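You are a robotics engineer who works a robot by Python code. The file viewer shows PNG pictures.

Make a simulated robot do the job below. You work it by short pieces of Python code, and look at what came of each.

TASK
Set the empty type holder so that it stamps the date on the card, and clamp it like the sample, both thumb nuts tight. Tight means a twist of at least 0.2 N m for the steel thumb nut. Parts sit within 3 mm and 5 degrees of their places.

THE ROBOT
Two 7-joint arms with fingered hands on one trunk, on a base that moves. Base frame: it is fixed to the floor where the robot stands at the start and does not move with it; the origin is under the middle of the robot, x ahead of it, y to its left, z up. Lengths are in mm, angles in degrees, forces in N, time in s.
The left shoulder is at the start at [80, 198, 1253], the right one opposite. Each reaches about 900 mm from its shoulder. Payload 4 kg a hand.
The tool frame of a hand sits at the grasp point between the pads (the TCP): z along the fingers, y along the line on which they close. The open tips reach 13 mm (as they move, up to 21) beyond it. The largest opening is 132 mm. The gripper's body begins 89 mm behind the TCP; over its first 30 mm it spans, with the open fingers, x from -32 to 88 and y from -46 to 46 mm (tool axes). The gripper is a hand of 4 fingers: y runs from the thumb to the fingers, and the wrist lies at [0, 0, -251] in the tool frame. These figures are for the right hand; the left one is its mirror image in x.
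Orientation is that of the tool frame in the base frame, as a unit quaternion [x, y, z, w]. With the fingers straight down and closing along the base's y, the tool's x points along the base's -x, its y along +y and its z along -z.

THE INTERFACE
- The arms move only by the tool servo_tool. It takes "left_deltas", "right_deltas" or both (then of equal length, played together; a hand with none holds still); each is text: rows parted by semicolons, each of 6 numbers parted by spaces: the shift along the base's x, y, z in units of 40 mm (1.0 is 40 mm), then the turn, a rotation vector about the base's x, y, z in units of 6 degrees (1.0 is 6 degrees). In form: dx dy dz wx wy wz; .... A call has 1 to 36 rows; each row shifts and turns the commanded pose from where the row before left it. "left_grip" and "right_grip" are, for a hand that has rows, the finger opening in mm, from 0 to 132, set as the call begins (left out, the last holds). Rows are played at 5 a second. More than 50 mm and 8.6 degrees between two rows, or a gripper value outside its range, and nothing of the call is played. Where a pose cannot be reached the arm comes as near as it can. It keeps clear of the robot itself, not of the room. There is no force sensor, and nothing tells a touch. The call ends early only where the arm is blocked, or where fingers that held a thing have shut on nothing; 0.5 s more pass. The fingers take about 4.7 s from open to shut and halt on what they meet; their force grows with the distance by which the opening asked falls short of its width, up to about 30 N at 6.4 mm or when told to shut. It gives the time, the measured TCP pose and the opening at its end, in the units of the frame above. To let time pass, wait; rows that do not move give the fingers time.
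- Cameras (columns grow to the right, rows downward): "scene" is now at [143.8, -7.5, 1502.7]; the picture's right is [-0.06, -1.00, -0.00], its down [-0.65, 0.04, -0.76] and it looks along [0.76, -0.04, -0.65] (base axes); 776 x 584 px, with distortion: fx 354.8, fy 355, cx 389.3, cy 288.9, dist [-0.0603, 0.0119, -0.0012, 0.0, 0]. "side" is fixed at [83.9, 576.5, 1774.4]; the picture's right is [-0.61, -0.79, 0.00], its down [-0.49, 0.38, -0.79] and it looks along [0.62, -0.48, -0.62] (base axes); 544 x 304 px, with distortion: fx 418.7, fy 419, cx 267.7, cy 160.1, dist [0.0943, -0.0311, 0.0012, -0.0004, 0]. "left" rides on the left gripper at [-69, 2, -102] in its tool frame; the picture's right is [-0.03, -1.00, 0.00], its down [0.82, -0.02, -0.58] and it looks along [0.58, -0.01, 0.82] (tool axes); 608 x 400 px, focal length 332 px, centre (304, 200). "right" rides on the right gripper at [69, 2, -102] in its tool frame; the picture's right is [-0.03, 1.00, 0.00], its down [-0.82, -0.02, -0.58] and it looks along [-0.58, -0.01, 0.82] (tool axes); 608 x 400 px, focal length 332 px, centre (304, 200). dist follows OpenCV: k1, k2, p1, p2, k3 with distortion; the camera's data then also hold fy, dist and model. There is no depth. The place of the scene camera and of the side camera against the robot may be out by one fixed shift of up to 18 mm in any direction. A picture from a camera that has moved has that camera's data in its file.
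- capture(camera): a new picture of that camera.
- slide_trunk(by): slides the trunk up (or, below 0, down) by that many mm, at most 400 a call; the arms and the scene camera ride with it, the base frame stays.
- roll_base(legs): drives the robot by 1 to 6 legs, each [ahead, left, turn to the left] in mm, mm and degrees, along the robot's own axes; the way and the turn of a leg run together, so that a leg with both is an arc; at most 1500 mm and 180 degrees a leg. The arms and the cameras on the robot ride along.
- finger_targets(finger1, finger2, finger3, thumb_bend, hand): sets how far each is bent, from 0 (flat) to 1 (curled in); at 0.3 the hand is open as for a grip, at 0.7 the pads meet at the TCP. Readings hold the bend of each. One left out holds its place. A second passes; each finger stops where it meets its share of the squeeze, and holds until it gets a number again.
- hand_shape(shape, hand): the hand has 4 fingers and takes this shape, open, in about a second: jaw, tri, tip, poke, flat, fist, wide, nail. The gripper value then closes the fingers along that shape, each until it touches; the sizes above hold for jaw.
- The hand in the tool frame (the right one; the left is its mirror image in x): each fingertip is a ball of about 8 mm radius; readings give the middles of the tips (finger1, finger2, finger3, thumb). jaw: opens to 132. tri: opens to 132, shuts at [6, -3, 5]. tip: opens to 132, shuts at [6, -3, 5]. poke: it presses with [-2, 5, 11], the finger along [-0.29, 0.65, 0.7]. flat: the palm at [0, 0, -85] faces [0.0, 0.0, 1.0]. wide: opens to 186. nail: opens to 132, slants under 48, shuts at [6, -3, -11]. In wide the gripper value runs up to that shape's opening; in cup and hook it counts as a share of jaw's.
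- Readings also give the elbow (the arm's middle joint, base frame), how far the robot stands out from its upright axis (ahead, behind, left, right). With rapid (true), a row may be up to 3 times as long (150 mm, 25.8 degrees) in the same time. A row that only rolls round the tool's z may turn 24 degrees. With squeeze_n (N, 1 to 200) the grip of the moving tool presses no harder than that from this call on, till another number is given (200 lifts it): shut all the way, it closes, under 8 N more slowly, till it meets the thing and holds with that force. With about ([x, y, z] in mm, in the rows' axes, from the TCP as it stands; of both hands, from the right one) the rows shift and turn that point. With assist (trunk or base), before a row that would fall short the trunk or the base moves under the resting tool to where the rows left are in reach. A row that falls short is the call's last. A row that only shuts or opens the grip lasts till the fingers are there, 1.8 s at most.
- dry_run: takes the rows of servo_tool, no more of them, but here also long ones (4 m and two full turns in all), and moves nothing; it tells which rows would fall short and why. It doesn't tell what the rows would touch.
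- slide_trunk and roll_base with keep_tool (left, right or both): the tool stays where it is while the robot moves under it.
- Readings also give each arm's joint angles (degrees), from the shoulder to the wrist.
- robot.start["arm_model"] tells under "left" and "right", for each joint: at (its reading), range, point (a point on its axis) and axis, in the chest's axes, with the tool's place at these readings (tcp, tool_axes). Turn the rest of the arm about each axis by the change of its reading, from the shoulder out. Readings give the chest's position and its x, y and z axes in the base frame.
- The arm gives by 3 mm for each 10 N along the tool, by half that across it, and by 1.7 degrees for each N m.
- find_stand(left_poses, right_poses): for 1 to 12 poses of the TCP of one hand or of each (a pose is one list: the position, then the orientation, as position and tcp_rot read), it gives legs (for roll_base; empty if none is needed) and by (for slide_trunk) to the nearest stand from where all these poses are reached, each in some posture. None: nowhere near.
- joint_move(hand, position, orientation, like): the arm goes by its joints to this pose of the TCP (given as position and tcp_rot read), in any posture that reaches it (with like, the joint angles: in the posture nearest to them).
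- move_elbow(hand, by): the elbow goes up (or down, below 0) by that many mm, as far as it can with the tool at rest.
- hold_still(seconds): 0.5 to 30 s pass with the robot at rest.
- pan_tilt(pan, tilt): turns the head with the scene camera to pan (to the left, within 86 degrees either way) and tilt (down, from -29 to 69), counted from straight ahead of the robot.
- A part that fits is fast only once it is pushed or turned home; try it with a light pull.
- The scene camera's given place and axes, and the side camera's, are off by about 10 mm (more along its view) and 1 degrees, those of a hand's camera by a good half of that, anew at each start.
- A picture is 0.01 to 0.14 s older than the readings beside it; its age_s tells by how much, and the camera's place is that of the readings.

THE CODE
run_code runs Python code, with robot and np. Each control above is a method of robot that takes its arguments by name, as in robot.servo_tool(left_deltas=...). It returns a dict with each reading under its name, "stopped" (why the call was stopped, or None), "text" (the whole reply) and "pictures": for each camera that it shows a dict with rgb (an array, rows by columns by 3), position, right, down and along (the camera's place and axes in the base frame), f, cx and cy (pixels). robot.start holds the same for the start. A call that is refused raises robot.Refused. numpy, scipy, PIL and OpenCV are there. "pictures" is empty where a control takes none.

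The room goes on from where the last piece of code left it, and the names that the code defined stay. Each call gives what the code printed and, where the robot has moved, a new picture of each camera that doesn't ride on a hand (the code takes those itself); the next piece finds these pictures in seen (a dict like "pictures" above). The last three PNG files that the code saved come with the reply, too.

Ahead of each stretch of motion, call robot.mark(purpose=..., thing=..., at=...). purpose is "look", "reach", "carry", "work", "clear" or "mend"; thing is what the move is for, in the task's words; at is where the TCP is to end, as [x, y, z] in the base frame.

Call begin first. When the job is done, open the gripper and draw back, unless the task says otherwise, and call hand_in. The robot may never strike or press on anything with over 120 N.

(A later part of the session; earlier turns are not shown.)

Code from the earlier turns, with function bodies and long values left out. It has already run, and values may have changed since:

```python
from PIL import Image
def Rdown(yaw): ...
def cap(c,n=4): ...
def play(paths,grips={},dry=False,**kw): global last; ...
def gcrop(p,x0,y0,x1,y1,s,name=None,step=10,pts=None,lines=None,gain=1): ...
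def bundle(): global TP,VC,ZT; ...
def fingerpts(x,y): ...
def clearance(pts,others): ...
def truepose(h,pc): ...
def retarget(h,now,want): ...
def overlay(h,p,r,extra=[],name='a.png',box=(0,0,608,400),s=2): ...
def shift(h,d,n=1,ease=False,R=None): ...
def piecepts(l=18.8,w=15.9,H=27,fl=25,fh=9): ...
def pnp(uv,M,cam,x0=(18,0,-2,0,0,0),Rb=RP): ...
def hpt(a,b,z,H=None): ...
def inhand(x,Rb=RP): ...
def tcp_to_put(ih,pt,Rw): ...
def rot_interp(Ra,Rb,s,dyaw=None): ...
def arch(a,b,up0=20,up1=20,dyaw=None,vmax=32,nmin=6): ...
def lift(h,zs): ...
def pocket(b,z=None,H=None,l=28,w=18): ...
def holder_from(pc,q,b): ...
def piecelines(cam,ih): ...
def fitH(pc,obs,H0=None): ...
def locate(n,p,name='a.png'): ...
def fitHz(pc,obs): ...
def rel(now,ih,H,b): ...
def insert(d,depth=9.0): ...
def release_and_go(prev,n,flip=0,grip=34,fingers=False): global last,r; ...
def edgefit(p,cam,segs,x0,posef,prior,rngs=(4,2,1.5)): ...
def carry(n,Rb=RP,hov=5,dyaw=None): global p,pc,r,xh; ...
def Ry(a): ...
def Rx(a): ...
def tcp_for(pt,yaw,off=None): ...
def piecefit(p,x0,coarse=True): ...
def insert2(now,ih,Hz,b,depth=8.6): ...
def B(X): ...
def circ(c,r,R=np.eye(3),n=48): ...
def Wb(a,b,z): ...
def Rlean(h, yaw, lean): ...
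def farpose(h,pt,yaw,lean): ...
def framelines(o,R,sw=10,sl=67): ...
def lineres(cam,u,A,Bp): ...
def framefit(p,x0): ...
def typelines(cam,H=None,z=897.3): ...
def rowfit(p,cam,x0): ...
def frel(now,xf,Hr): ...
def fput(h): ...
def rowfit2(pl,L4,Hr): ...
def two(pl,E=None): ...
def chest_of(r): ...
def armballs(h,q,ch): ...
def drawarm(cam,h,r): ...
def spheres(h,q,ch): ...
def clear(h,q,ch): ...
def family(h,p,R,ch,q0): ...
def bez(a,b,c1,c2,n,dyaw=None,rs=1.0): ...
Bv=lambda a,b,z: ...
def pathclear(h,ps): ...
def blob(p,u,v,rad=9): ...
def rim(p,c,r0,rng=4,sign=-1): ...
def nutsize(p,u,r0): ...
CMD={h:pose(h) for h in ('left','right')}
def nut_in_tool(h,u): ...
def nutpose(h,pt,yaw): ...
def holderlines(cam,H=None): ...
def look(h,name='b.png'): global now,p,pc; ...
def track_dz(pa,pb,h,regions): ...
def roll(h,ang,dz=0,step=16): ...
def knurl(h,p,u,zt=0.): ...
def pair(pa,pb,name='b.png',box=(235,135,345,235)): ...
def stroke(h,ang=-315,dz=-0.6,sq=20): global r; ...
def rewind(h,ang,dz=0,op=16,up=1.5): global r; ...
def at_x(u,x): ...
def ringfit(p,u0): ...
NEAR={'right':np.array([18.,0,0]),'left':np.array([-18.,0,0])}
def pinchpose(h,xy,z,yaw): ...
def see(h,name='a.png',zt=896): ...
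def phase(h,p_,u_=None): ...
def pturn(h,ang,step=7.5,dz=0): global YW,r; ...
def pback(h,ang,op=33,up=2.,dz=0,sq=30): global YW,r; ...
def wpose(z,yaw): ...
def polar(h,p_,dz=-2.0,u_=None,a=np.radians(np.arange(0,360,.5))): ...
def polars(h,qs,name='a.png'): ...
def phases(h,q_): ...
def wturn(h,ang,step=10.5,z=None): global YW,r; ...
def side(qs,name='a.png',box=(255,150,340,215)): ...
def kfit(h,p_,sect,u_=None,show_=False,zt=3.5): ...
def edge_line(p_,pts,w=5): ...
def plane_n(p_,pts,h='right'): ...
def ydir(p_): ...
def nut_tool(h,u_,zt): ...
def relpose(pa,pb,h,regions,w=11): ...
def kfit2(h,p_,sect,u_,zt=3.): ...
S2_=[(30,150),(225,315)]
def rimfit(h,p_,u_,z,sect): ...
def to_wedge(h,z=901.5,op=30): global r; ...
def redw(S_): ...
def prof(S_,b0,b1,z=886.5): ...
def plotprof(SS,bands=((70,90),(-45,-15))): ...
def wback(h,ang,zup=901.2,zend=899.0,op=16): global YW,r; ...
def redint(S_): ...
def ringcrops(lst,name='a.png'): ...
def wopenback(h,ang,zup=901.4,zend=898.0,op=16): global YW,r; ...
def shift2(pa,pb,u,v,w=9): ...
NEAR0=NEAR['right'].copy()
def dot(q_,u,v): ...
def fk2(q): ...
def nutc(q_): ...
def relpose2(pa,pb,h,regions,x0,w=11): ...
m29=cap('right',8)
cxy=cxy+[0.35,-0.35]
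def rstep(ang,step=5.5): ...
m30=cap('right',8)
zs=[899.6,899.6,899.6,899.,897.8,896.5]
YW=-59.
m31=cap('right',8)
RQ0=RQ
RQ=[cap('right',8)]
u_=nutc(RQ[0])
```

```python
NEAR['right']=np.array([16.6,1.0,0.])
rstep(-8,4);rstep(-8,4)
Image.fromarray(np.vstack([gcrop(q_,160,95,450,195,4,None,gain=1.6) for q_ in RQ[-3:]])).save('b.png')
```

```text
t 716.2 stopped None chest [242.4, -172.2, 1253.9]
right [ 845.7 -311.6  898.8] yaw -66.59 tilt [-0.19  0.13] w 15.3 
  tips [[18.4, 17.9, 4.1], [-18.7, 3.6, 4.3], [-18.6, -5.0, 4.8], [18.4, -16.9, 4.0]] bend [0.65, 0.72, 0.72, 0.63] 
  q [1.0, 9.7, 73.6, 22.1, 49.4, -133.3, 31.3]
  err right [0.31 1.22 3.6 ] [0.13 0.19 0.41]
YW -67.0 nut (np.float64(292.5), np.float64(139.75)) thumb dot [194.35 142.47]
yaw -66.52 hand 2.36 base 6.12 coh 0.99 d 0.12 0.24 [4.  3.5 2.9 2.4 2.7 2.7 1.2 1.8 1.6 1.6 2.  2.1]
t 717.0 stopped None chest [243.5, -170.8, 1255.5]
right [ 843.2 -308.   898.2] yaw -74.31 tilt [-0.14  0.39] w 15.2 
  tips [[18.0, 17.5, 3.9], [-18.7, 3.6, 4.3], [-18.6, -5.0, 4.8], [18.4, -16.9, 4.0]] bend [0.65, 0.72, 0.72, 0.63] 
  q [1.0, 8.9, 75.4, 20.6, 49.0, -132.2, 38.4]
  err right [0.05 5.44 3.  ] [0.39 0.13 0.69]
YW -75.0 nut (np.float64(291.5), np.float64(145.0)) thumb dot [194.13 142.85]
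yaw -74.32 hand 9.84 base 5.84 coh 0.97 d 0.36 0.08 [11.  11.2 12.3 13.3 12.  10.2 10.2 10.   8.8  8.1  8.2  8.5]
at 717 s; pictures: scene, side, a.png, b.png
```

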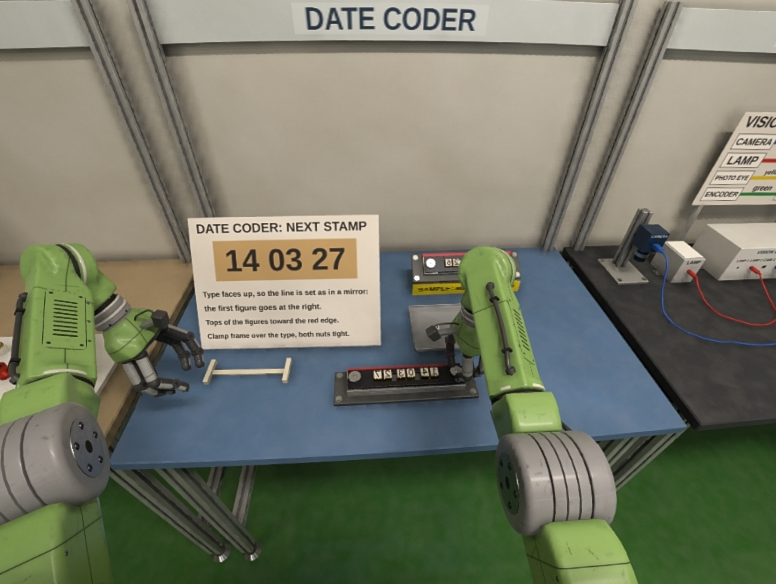

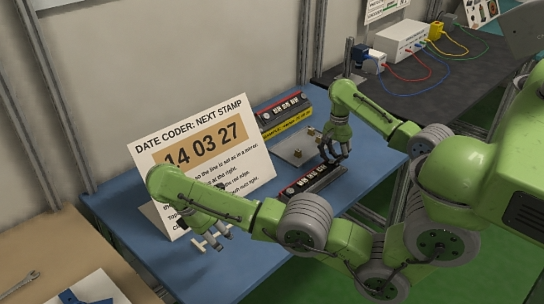

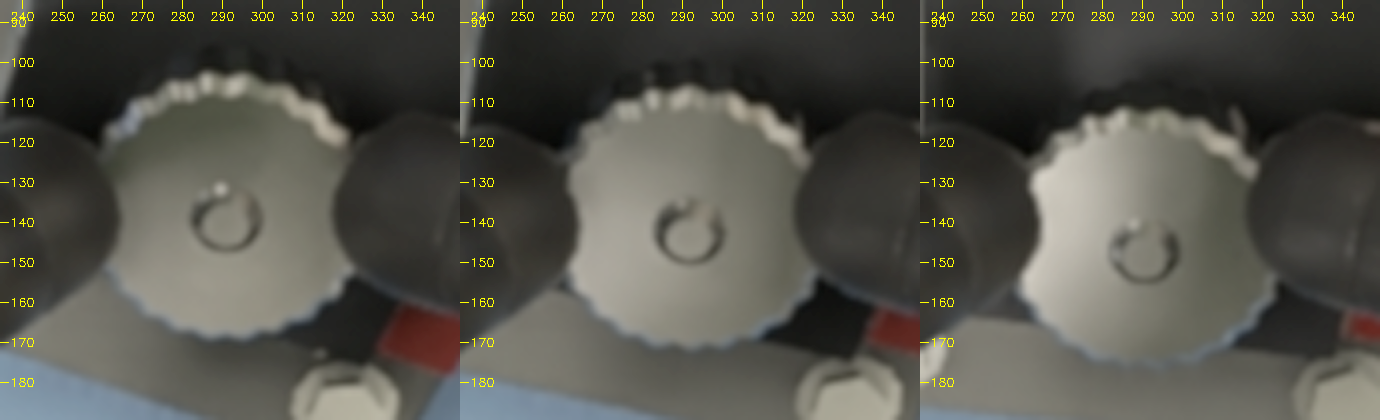

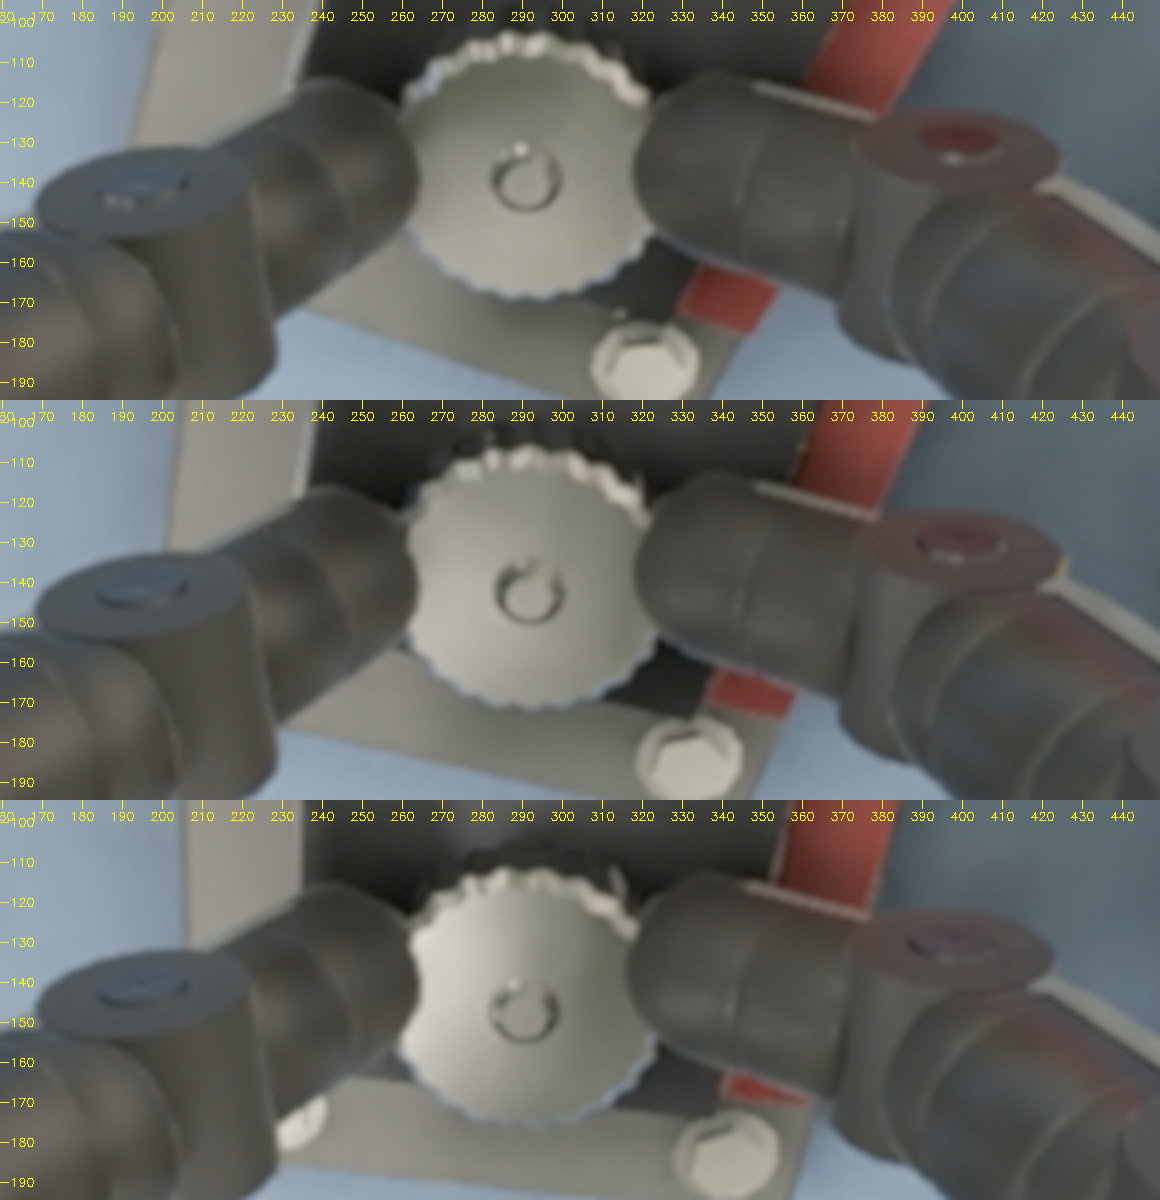

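```python
robot.mark(purpose='clear',thing='right thumb nut',at=[810.,-500.,1000.])
r=play({'right':lift('right',[0,0,0,1,2.5,4.5,4.5])},{'right':29})
m32=cap('right',8)
gcrop(RQ[2],0,0,608,400,2,'b.png',50,gain=1.2);gcrop(m32,0,0,608,400,2,'c.png',50,gain=1.2)
u_=nutc(m32);print(u_);kfit2('right',m32,S2_,(u_[0],u_[1]+2),6.)
```

```text
t 719.6 stopped None chest [242.5, -172.7, 1255.3]
right [ 844.2 -312.7  903.4] yaw -74.89 tilt [-0.11  0.23] w 29.3 
  tips [[17.9, 21.8, 4.8], [-17.6, 22.4, 4.9], [-17.6, -21.7, 4.8], [18.7, -21.4, 5.2]] bend [0.61, 0.61, 0.61, 0.61] 
  q [1.2, 9.2, 76.0, 19.9, 49.3, -132.9, 39.1]
  err right [1.05 0.74 3.7 ] [0.23 0.11 0.11]
(np.float64(291.0), np.float64(133.0))
yaw -74.75 hand 9.01 base 6.24 coh 0.99 d 0.12 -0.04 [9.5 8.7 9.5 9.8 9.9 9.5 9.2 9.9 8.6 8.1 8.2 8.6]
at 720 s; pictures: scene, side, b.png, c.png
```

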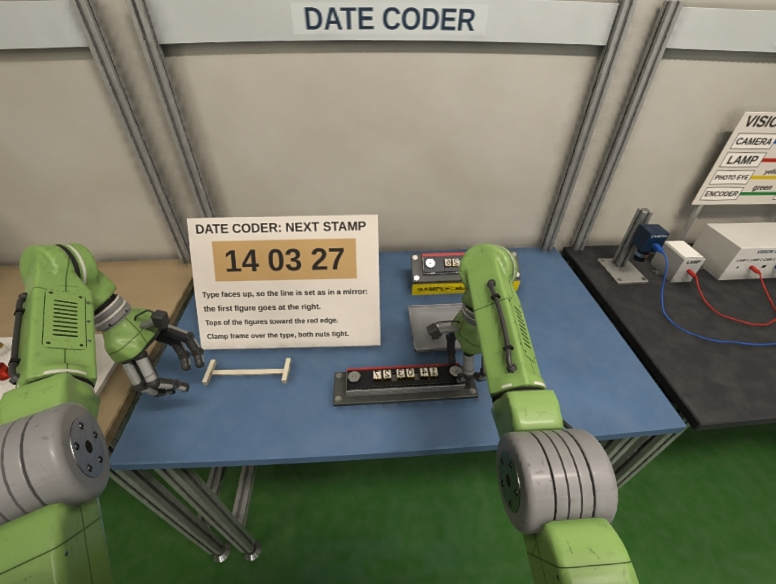

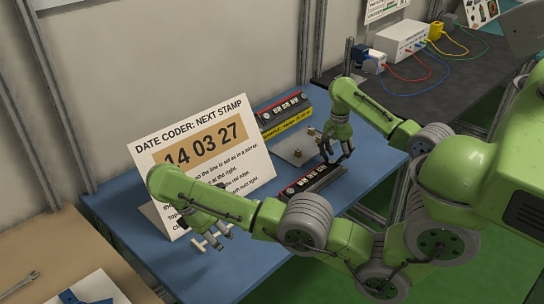

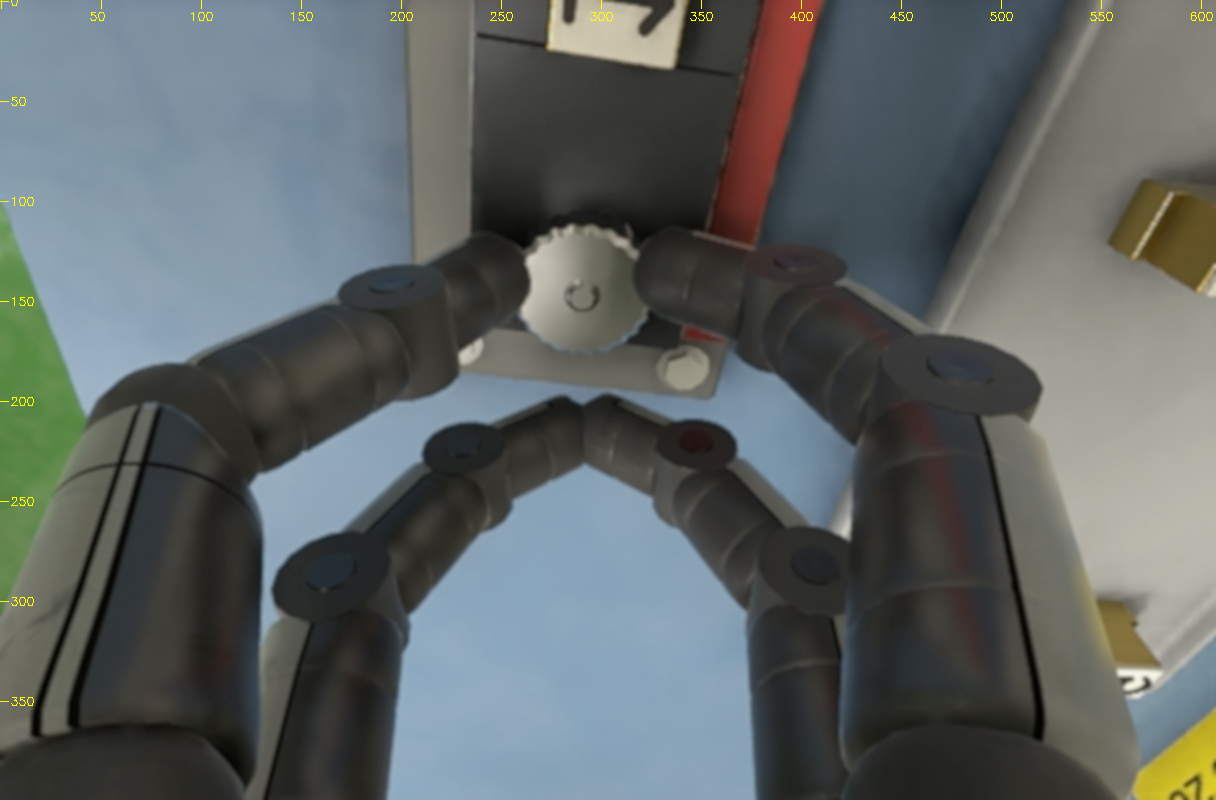

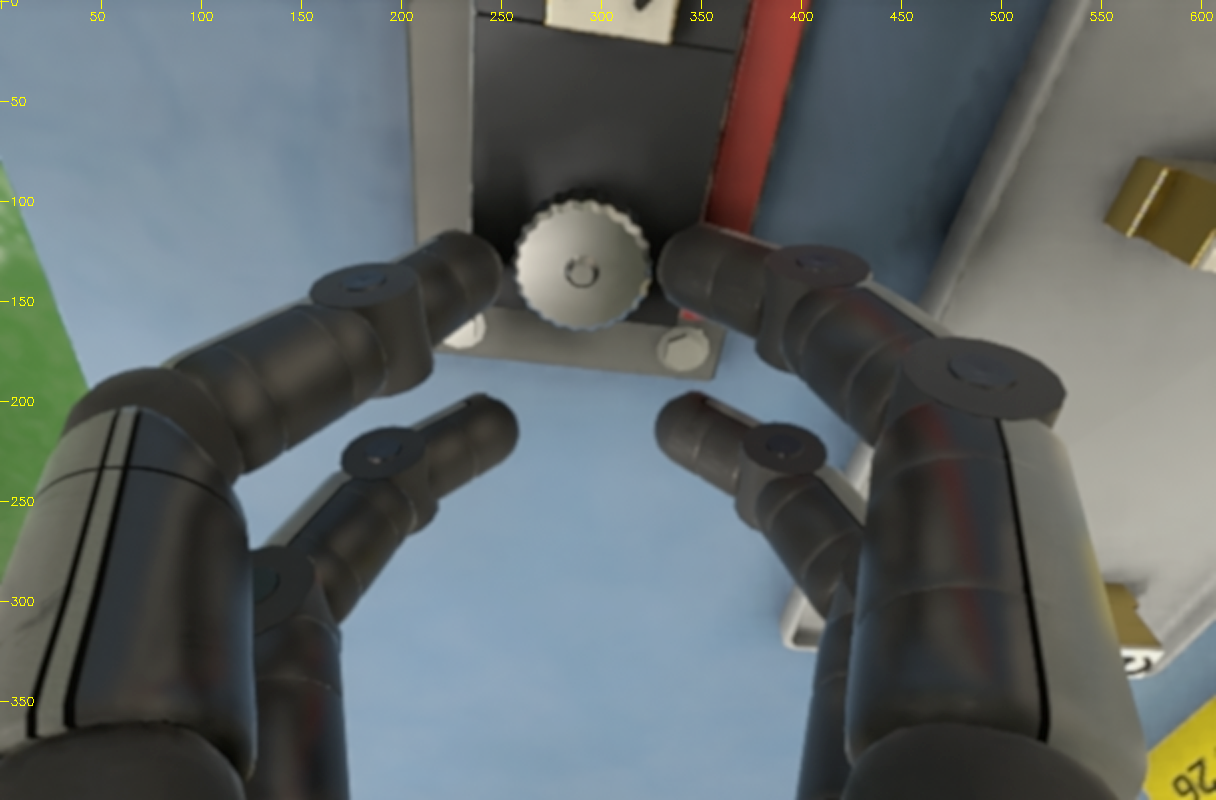

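```python
reg=[(276,27,897),(337,33,897),(238,27,886),(367,38,886),(205,80,866),(390,80,880),(342,184,868),(575,100,872),(560,122,862),(495,85,866),(590,362,880)]
x_=relpose2(RQ[2],m32,'right',reg,np.array([0.8,-3.2,4.2,-.15,0,-.55]))
x_=relpose2(RQ[2],m32,'right',reg[:7],np.array([0.8,-3.2,4.2,-.15,0,-.55]))
Rt=Rdown(-75);dt=-(Rt.T@x_[:3]);F=dt[:2]/.15;nt=nut_tool('right',(290.8,147.5),3.)
print('F',F,'nut',nt,'twist',-x_[5]/1.7+(nt[0]*F[1]-nt[1]*F[0])/1000)
L_=lift('right',[4,11,20]);P=L_+bez(L_[-1],(np.array([810.,-500,1000]),Rdown(-90)),np.array([0,0,50.]),np.array([0,60.,0]),10)
play({'right':P},dry=True)
```

```text
moved [ 0.77 -2.72  4.11  0.1   0.16 -0.43] tool [-2.79 -0.   -4.14] [0.13 0.14 0.43] per region [0.07 0.06 0.09 0.38 0.27 0.19 0.2  0.15 0.27 0.09 0.19]
moved [ 0.64 -2.7   4.17 -0.07  0.04 -0.51] tool [-2.74 -0.12 -4.19] [ 0.05 -0.06  0.51] per region [0.07 0.06 0.09 0.37 0.27 0.18 0.18]
F [18.49  0.55] nut [14.31  0.19  3.  ] twist 0.30662163569428535
every row is in reach
right fingertips at the last pose, as now bent (base frame): [[832.0, -480.0, 998.0], [832.0, -516.0, 998.0], [788.0, -517.0, 998.0], [788.0, -481.0, 998.0]]
at 720 s; pictures: scene, side
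```

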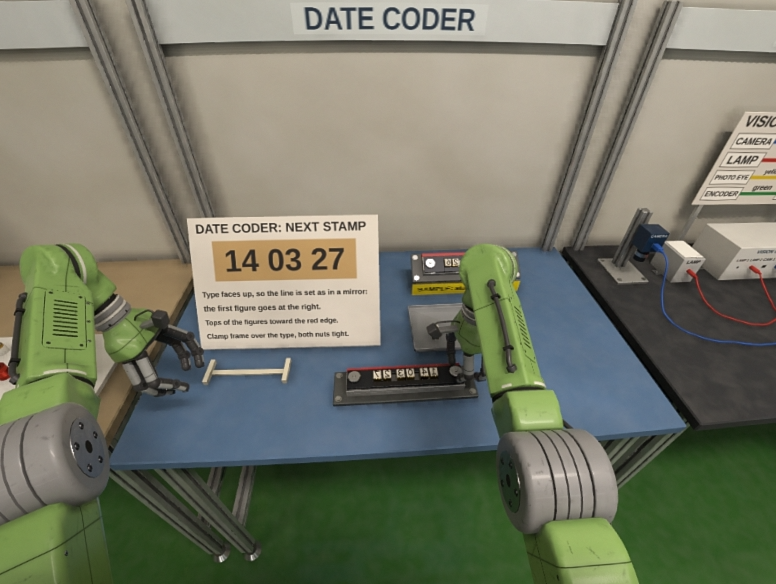

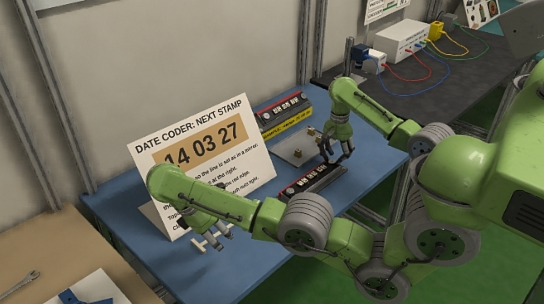

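```python
r=play({'right':P})
SF=cap('scene',8);print('red',redint(SF))
gcrop(SF,325,350,490,410,8,'a.png',gain=1.4)
gcrop(SF,395,240,530,360,8,'b.png',gain=1.3)
A_=gcrop(SF,360,358,450,388,12,None,gain=1.1)
Bq=np.array(Image.fromarray(SF['rgb'][215:352,185:385]).resize((1080,740),Image.LANCZOS))
Image.fromarray(np.vstack([np.array(A_)[:,::-1],Bq])).save('c.png')
```

```text
t 722.8 stopped None chest [243.9, -171.0, 1253.0]
right [ 810.7 -499.  1003.9] yaw -89.76 tilt [0.08 0.41] w 29.5 
  tips [[17.9, 21.8, 4.8], [-17.6, 22.4, 4.9], [-17.6, -21.7, 4.8], [18.7, -21.4, 5.2]] bend [0.61, 0.61, 0.61, 0.61] 
  q [23.2, 12.7, 89.0, 13.5, 65.5, -153.7, 48.2]
  err right [0.7 1.  3.9] [ 0.4  -0.08  0.24]
red 1.311
at 723 s; pictures: scene, side, a.png, b.png, c.png
```

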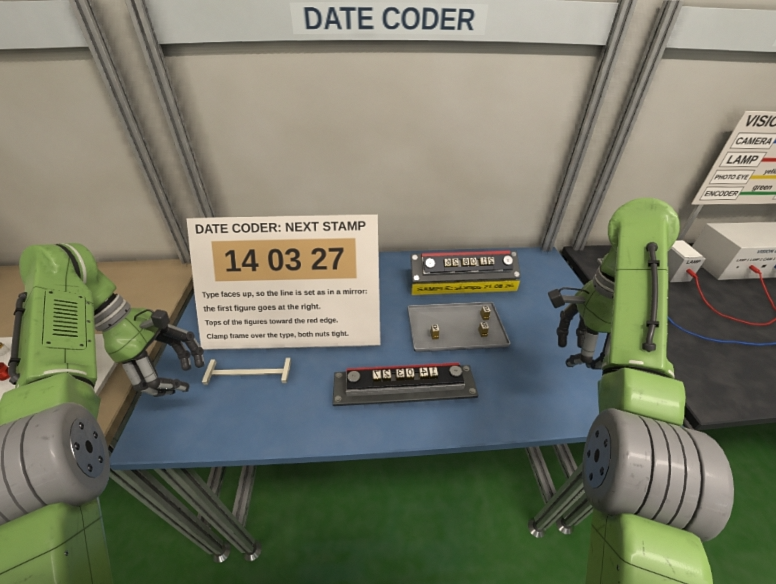

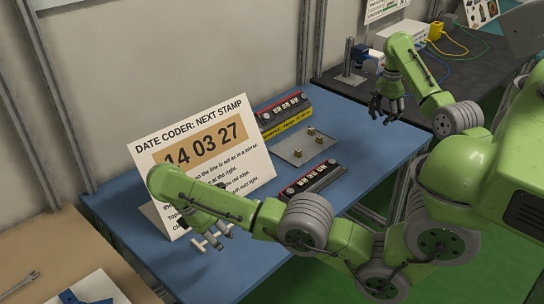

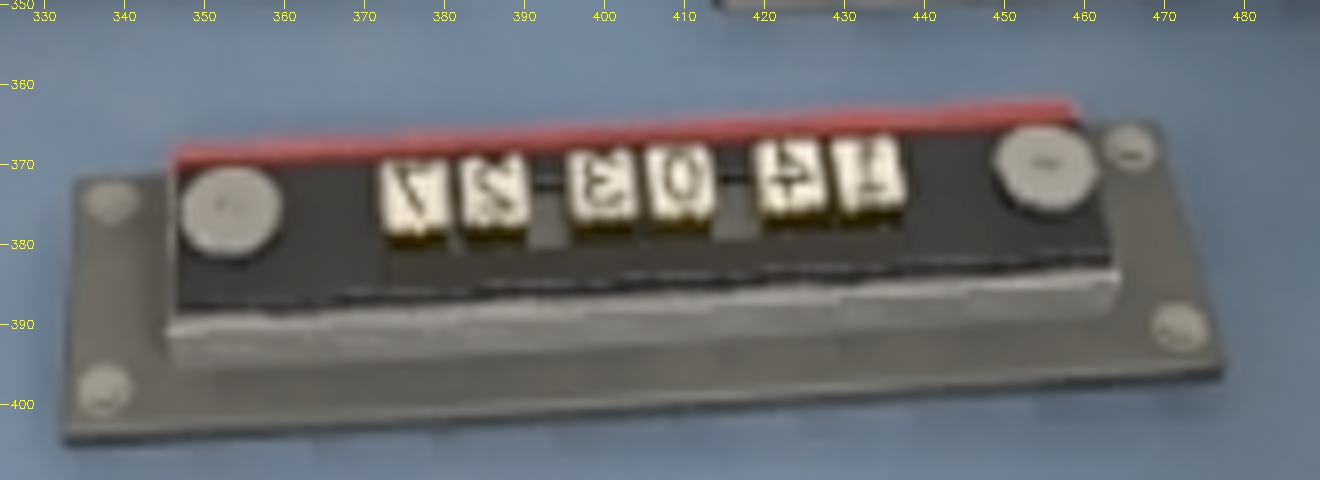

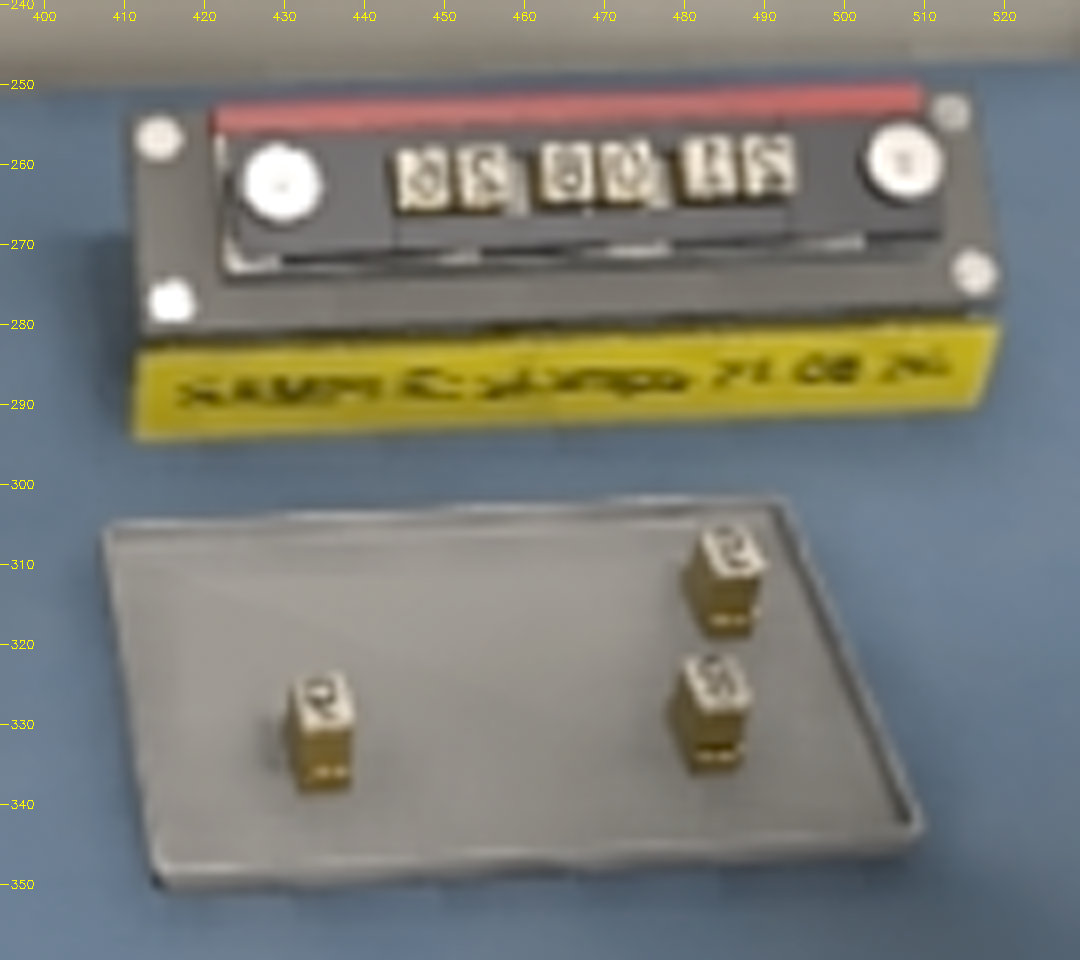

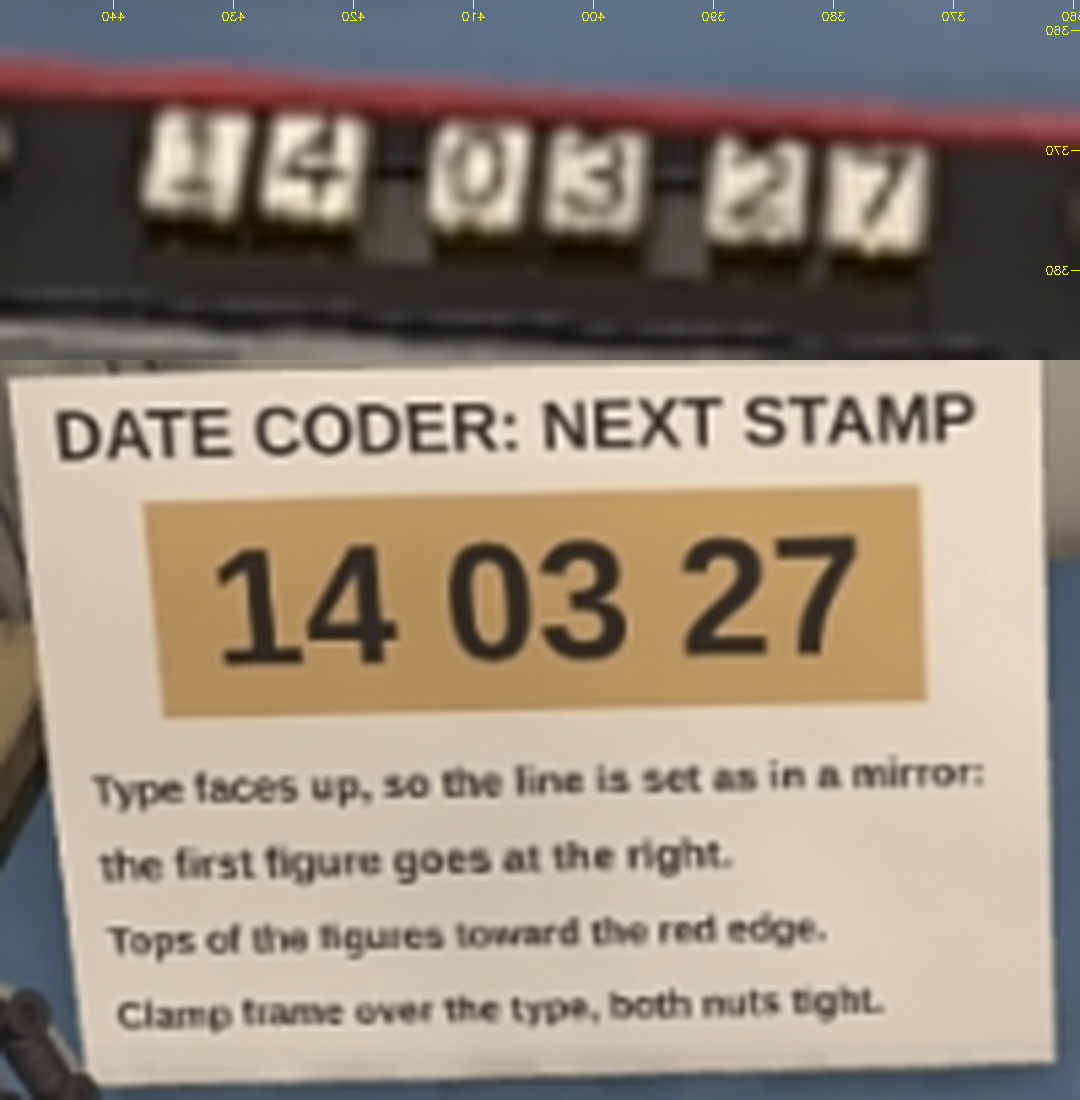

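Request:
hand_in()

```text
Handed in.
```

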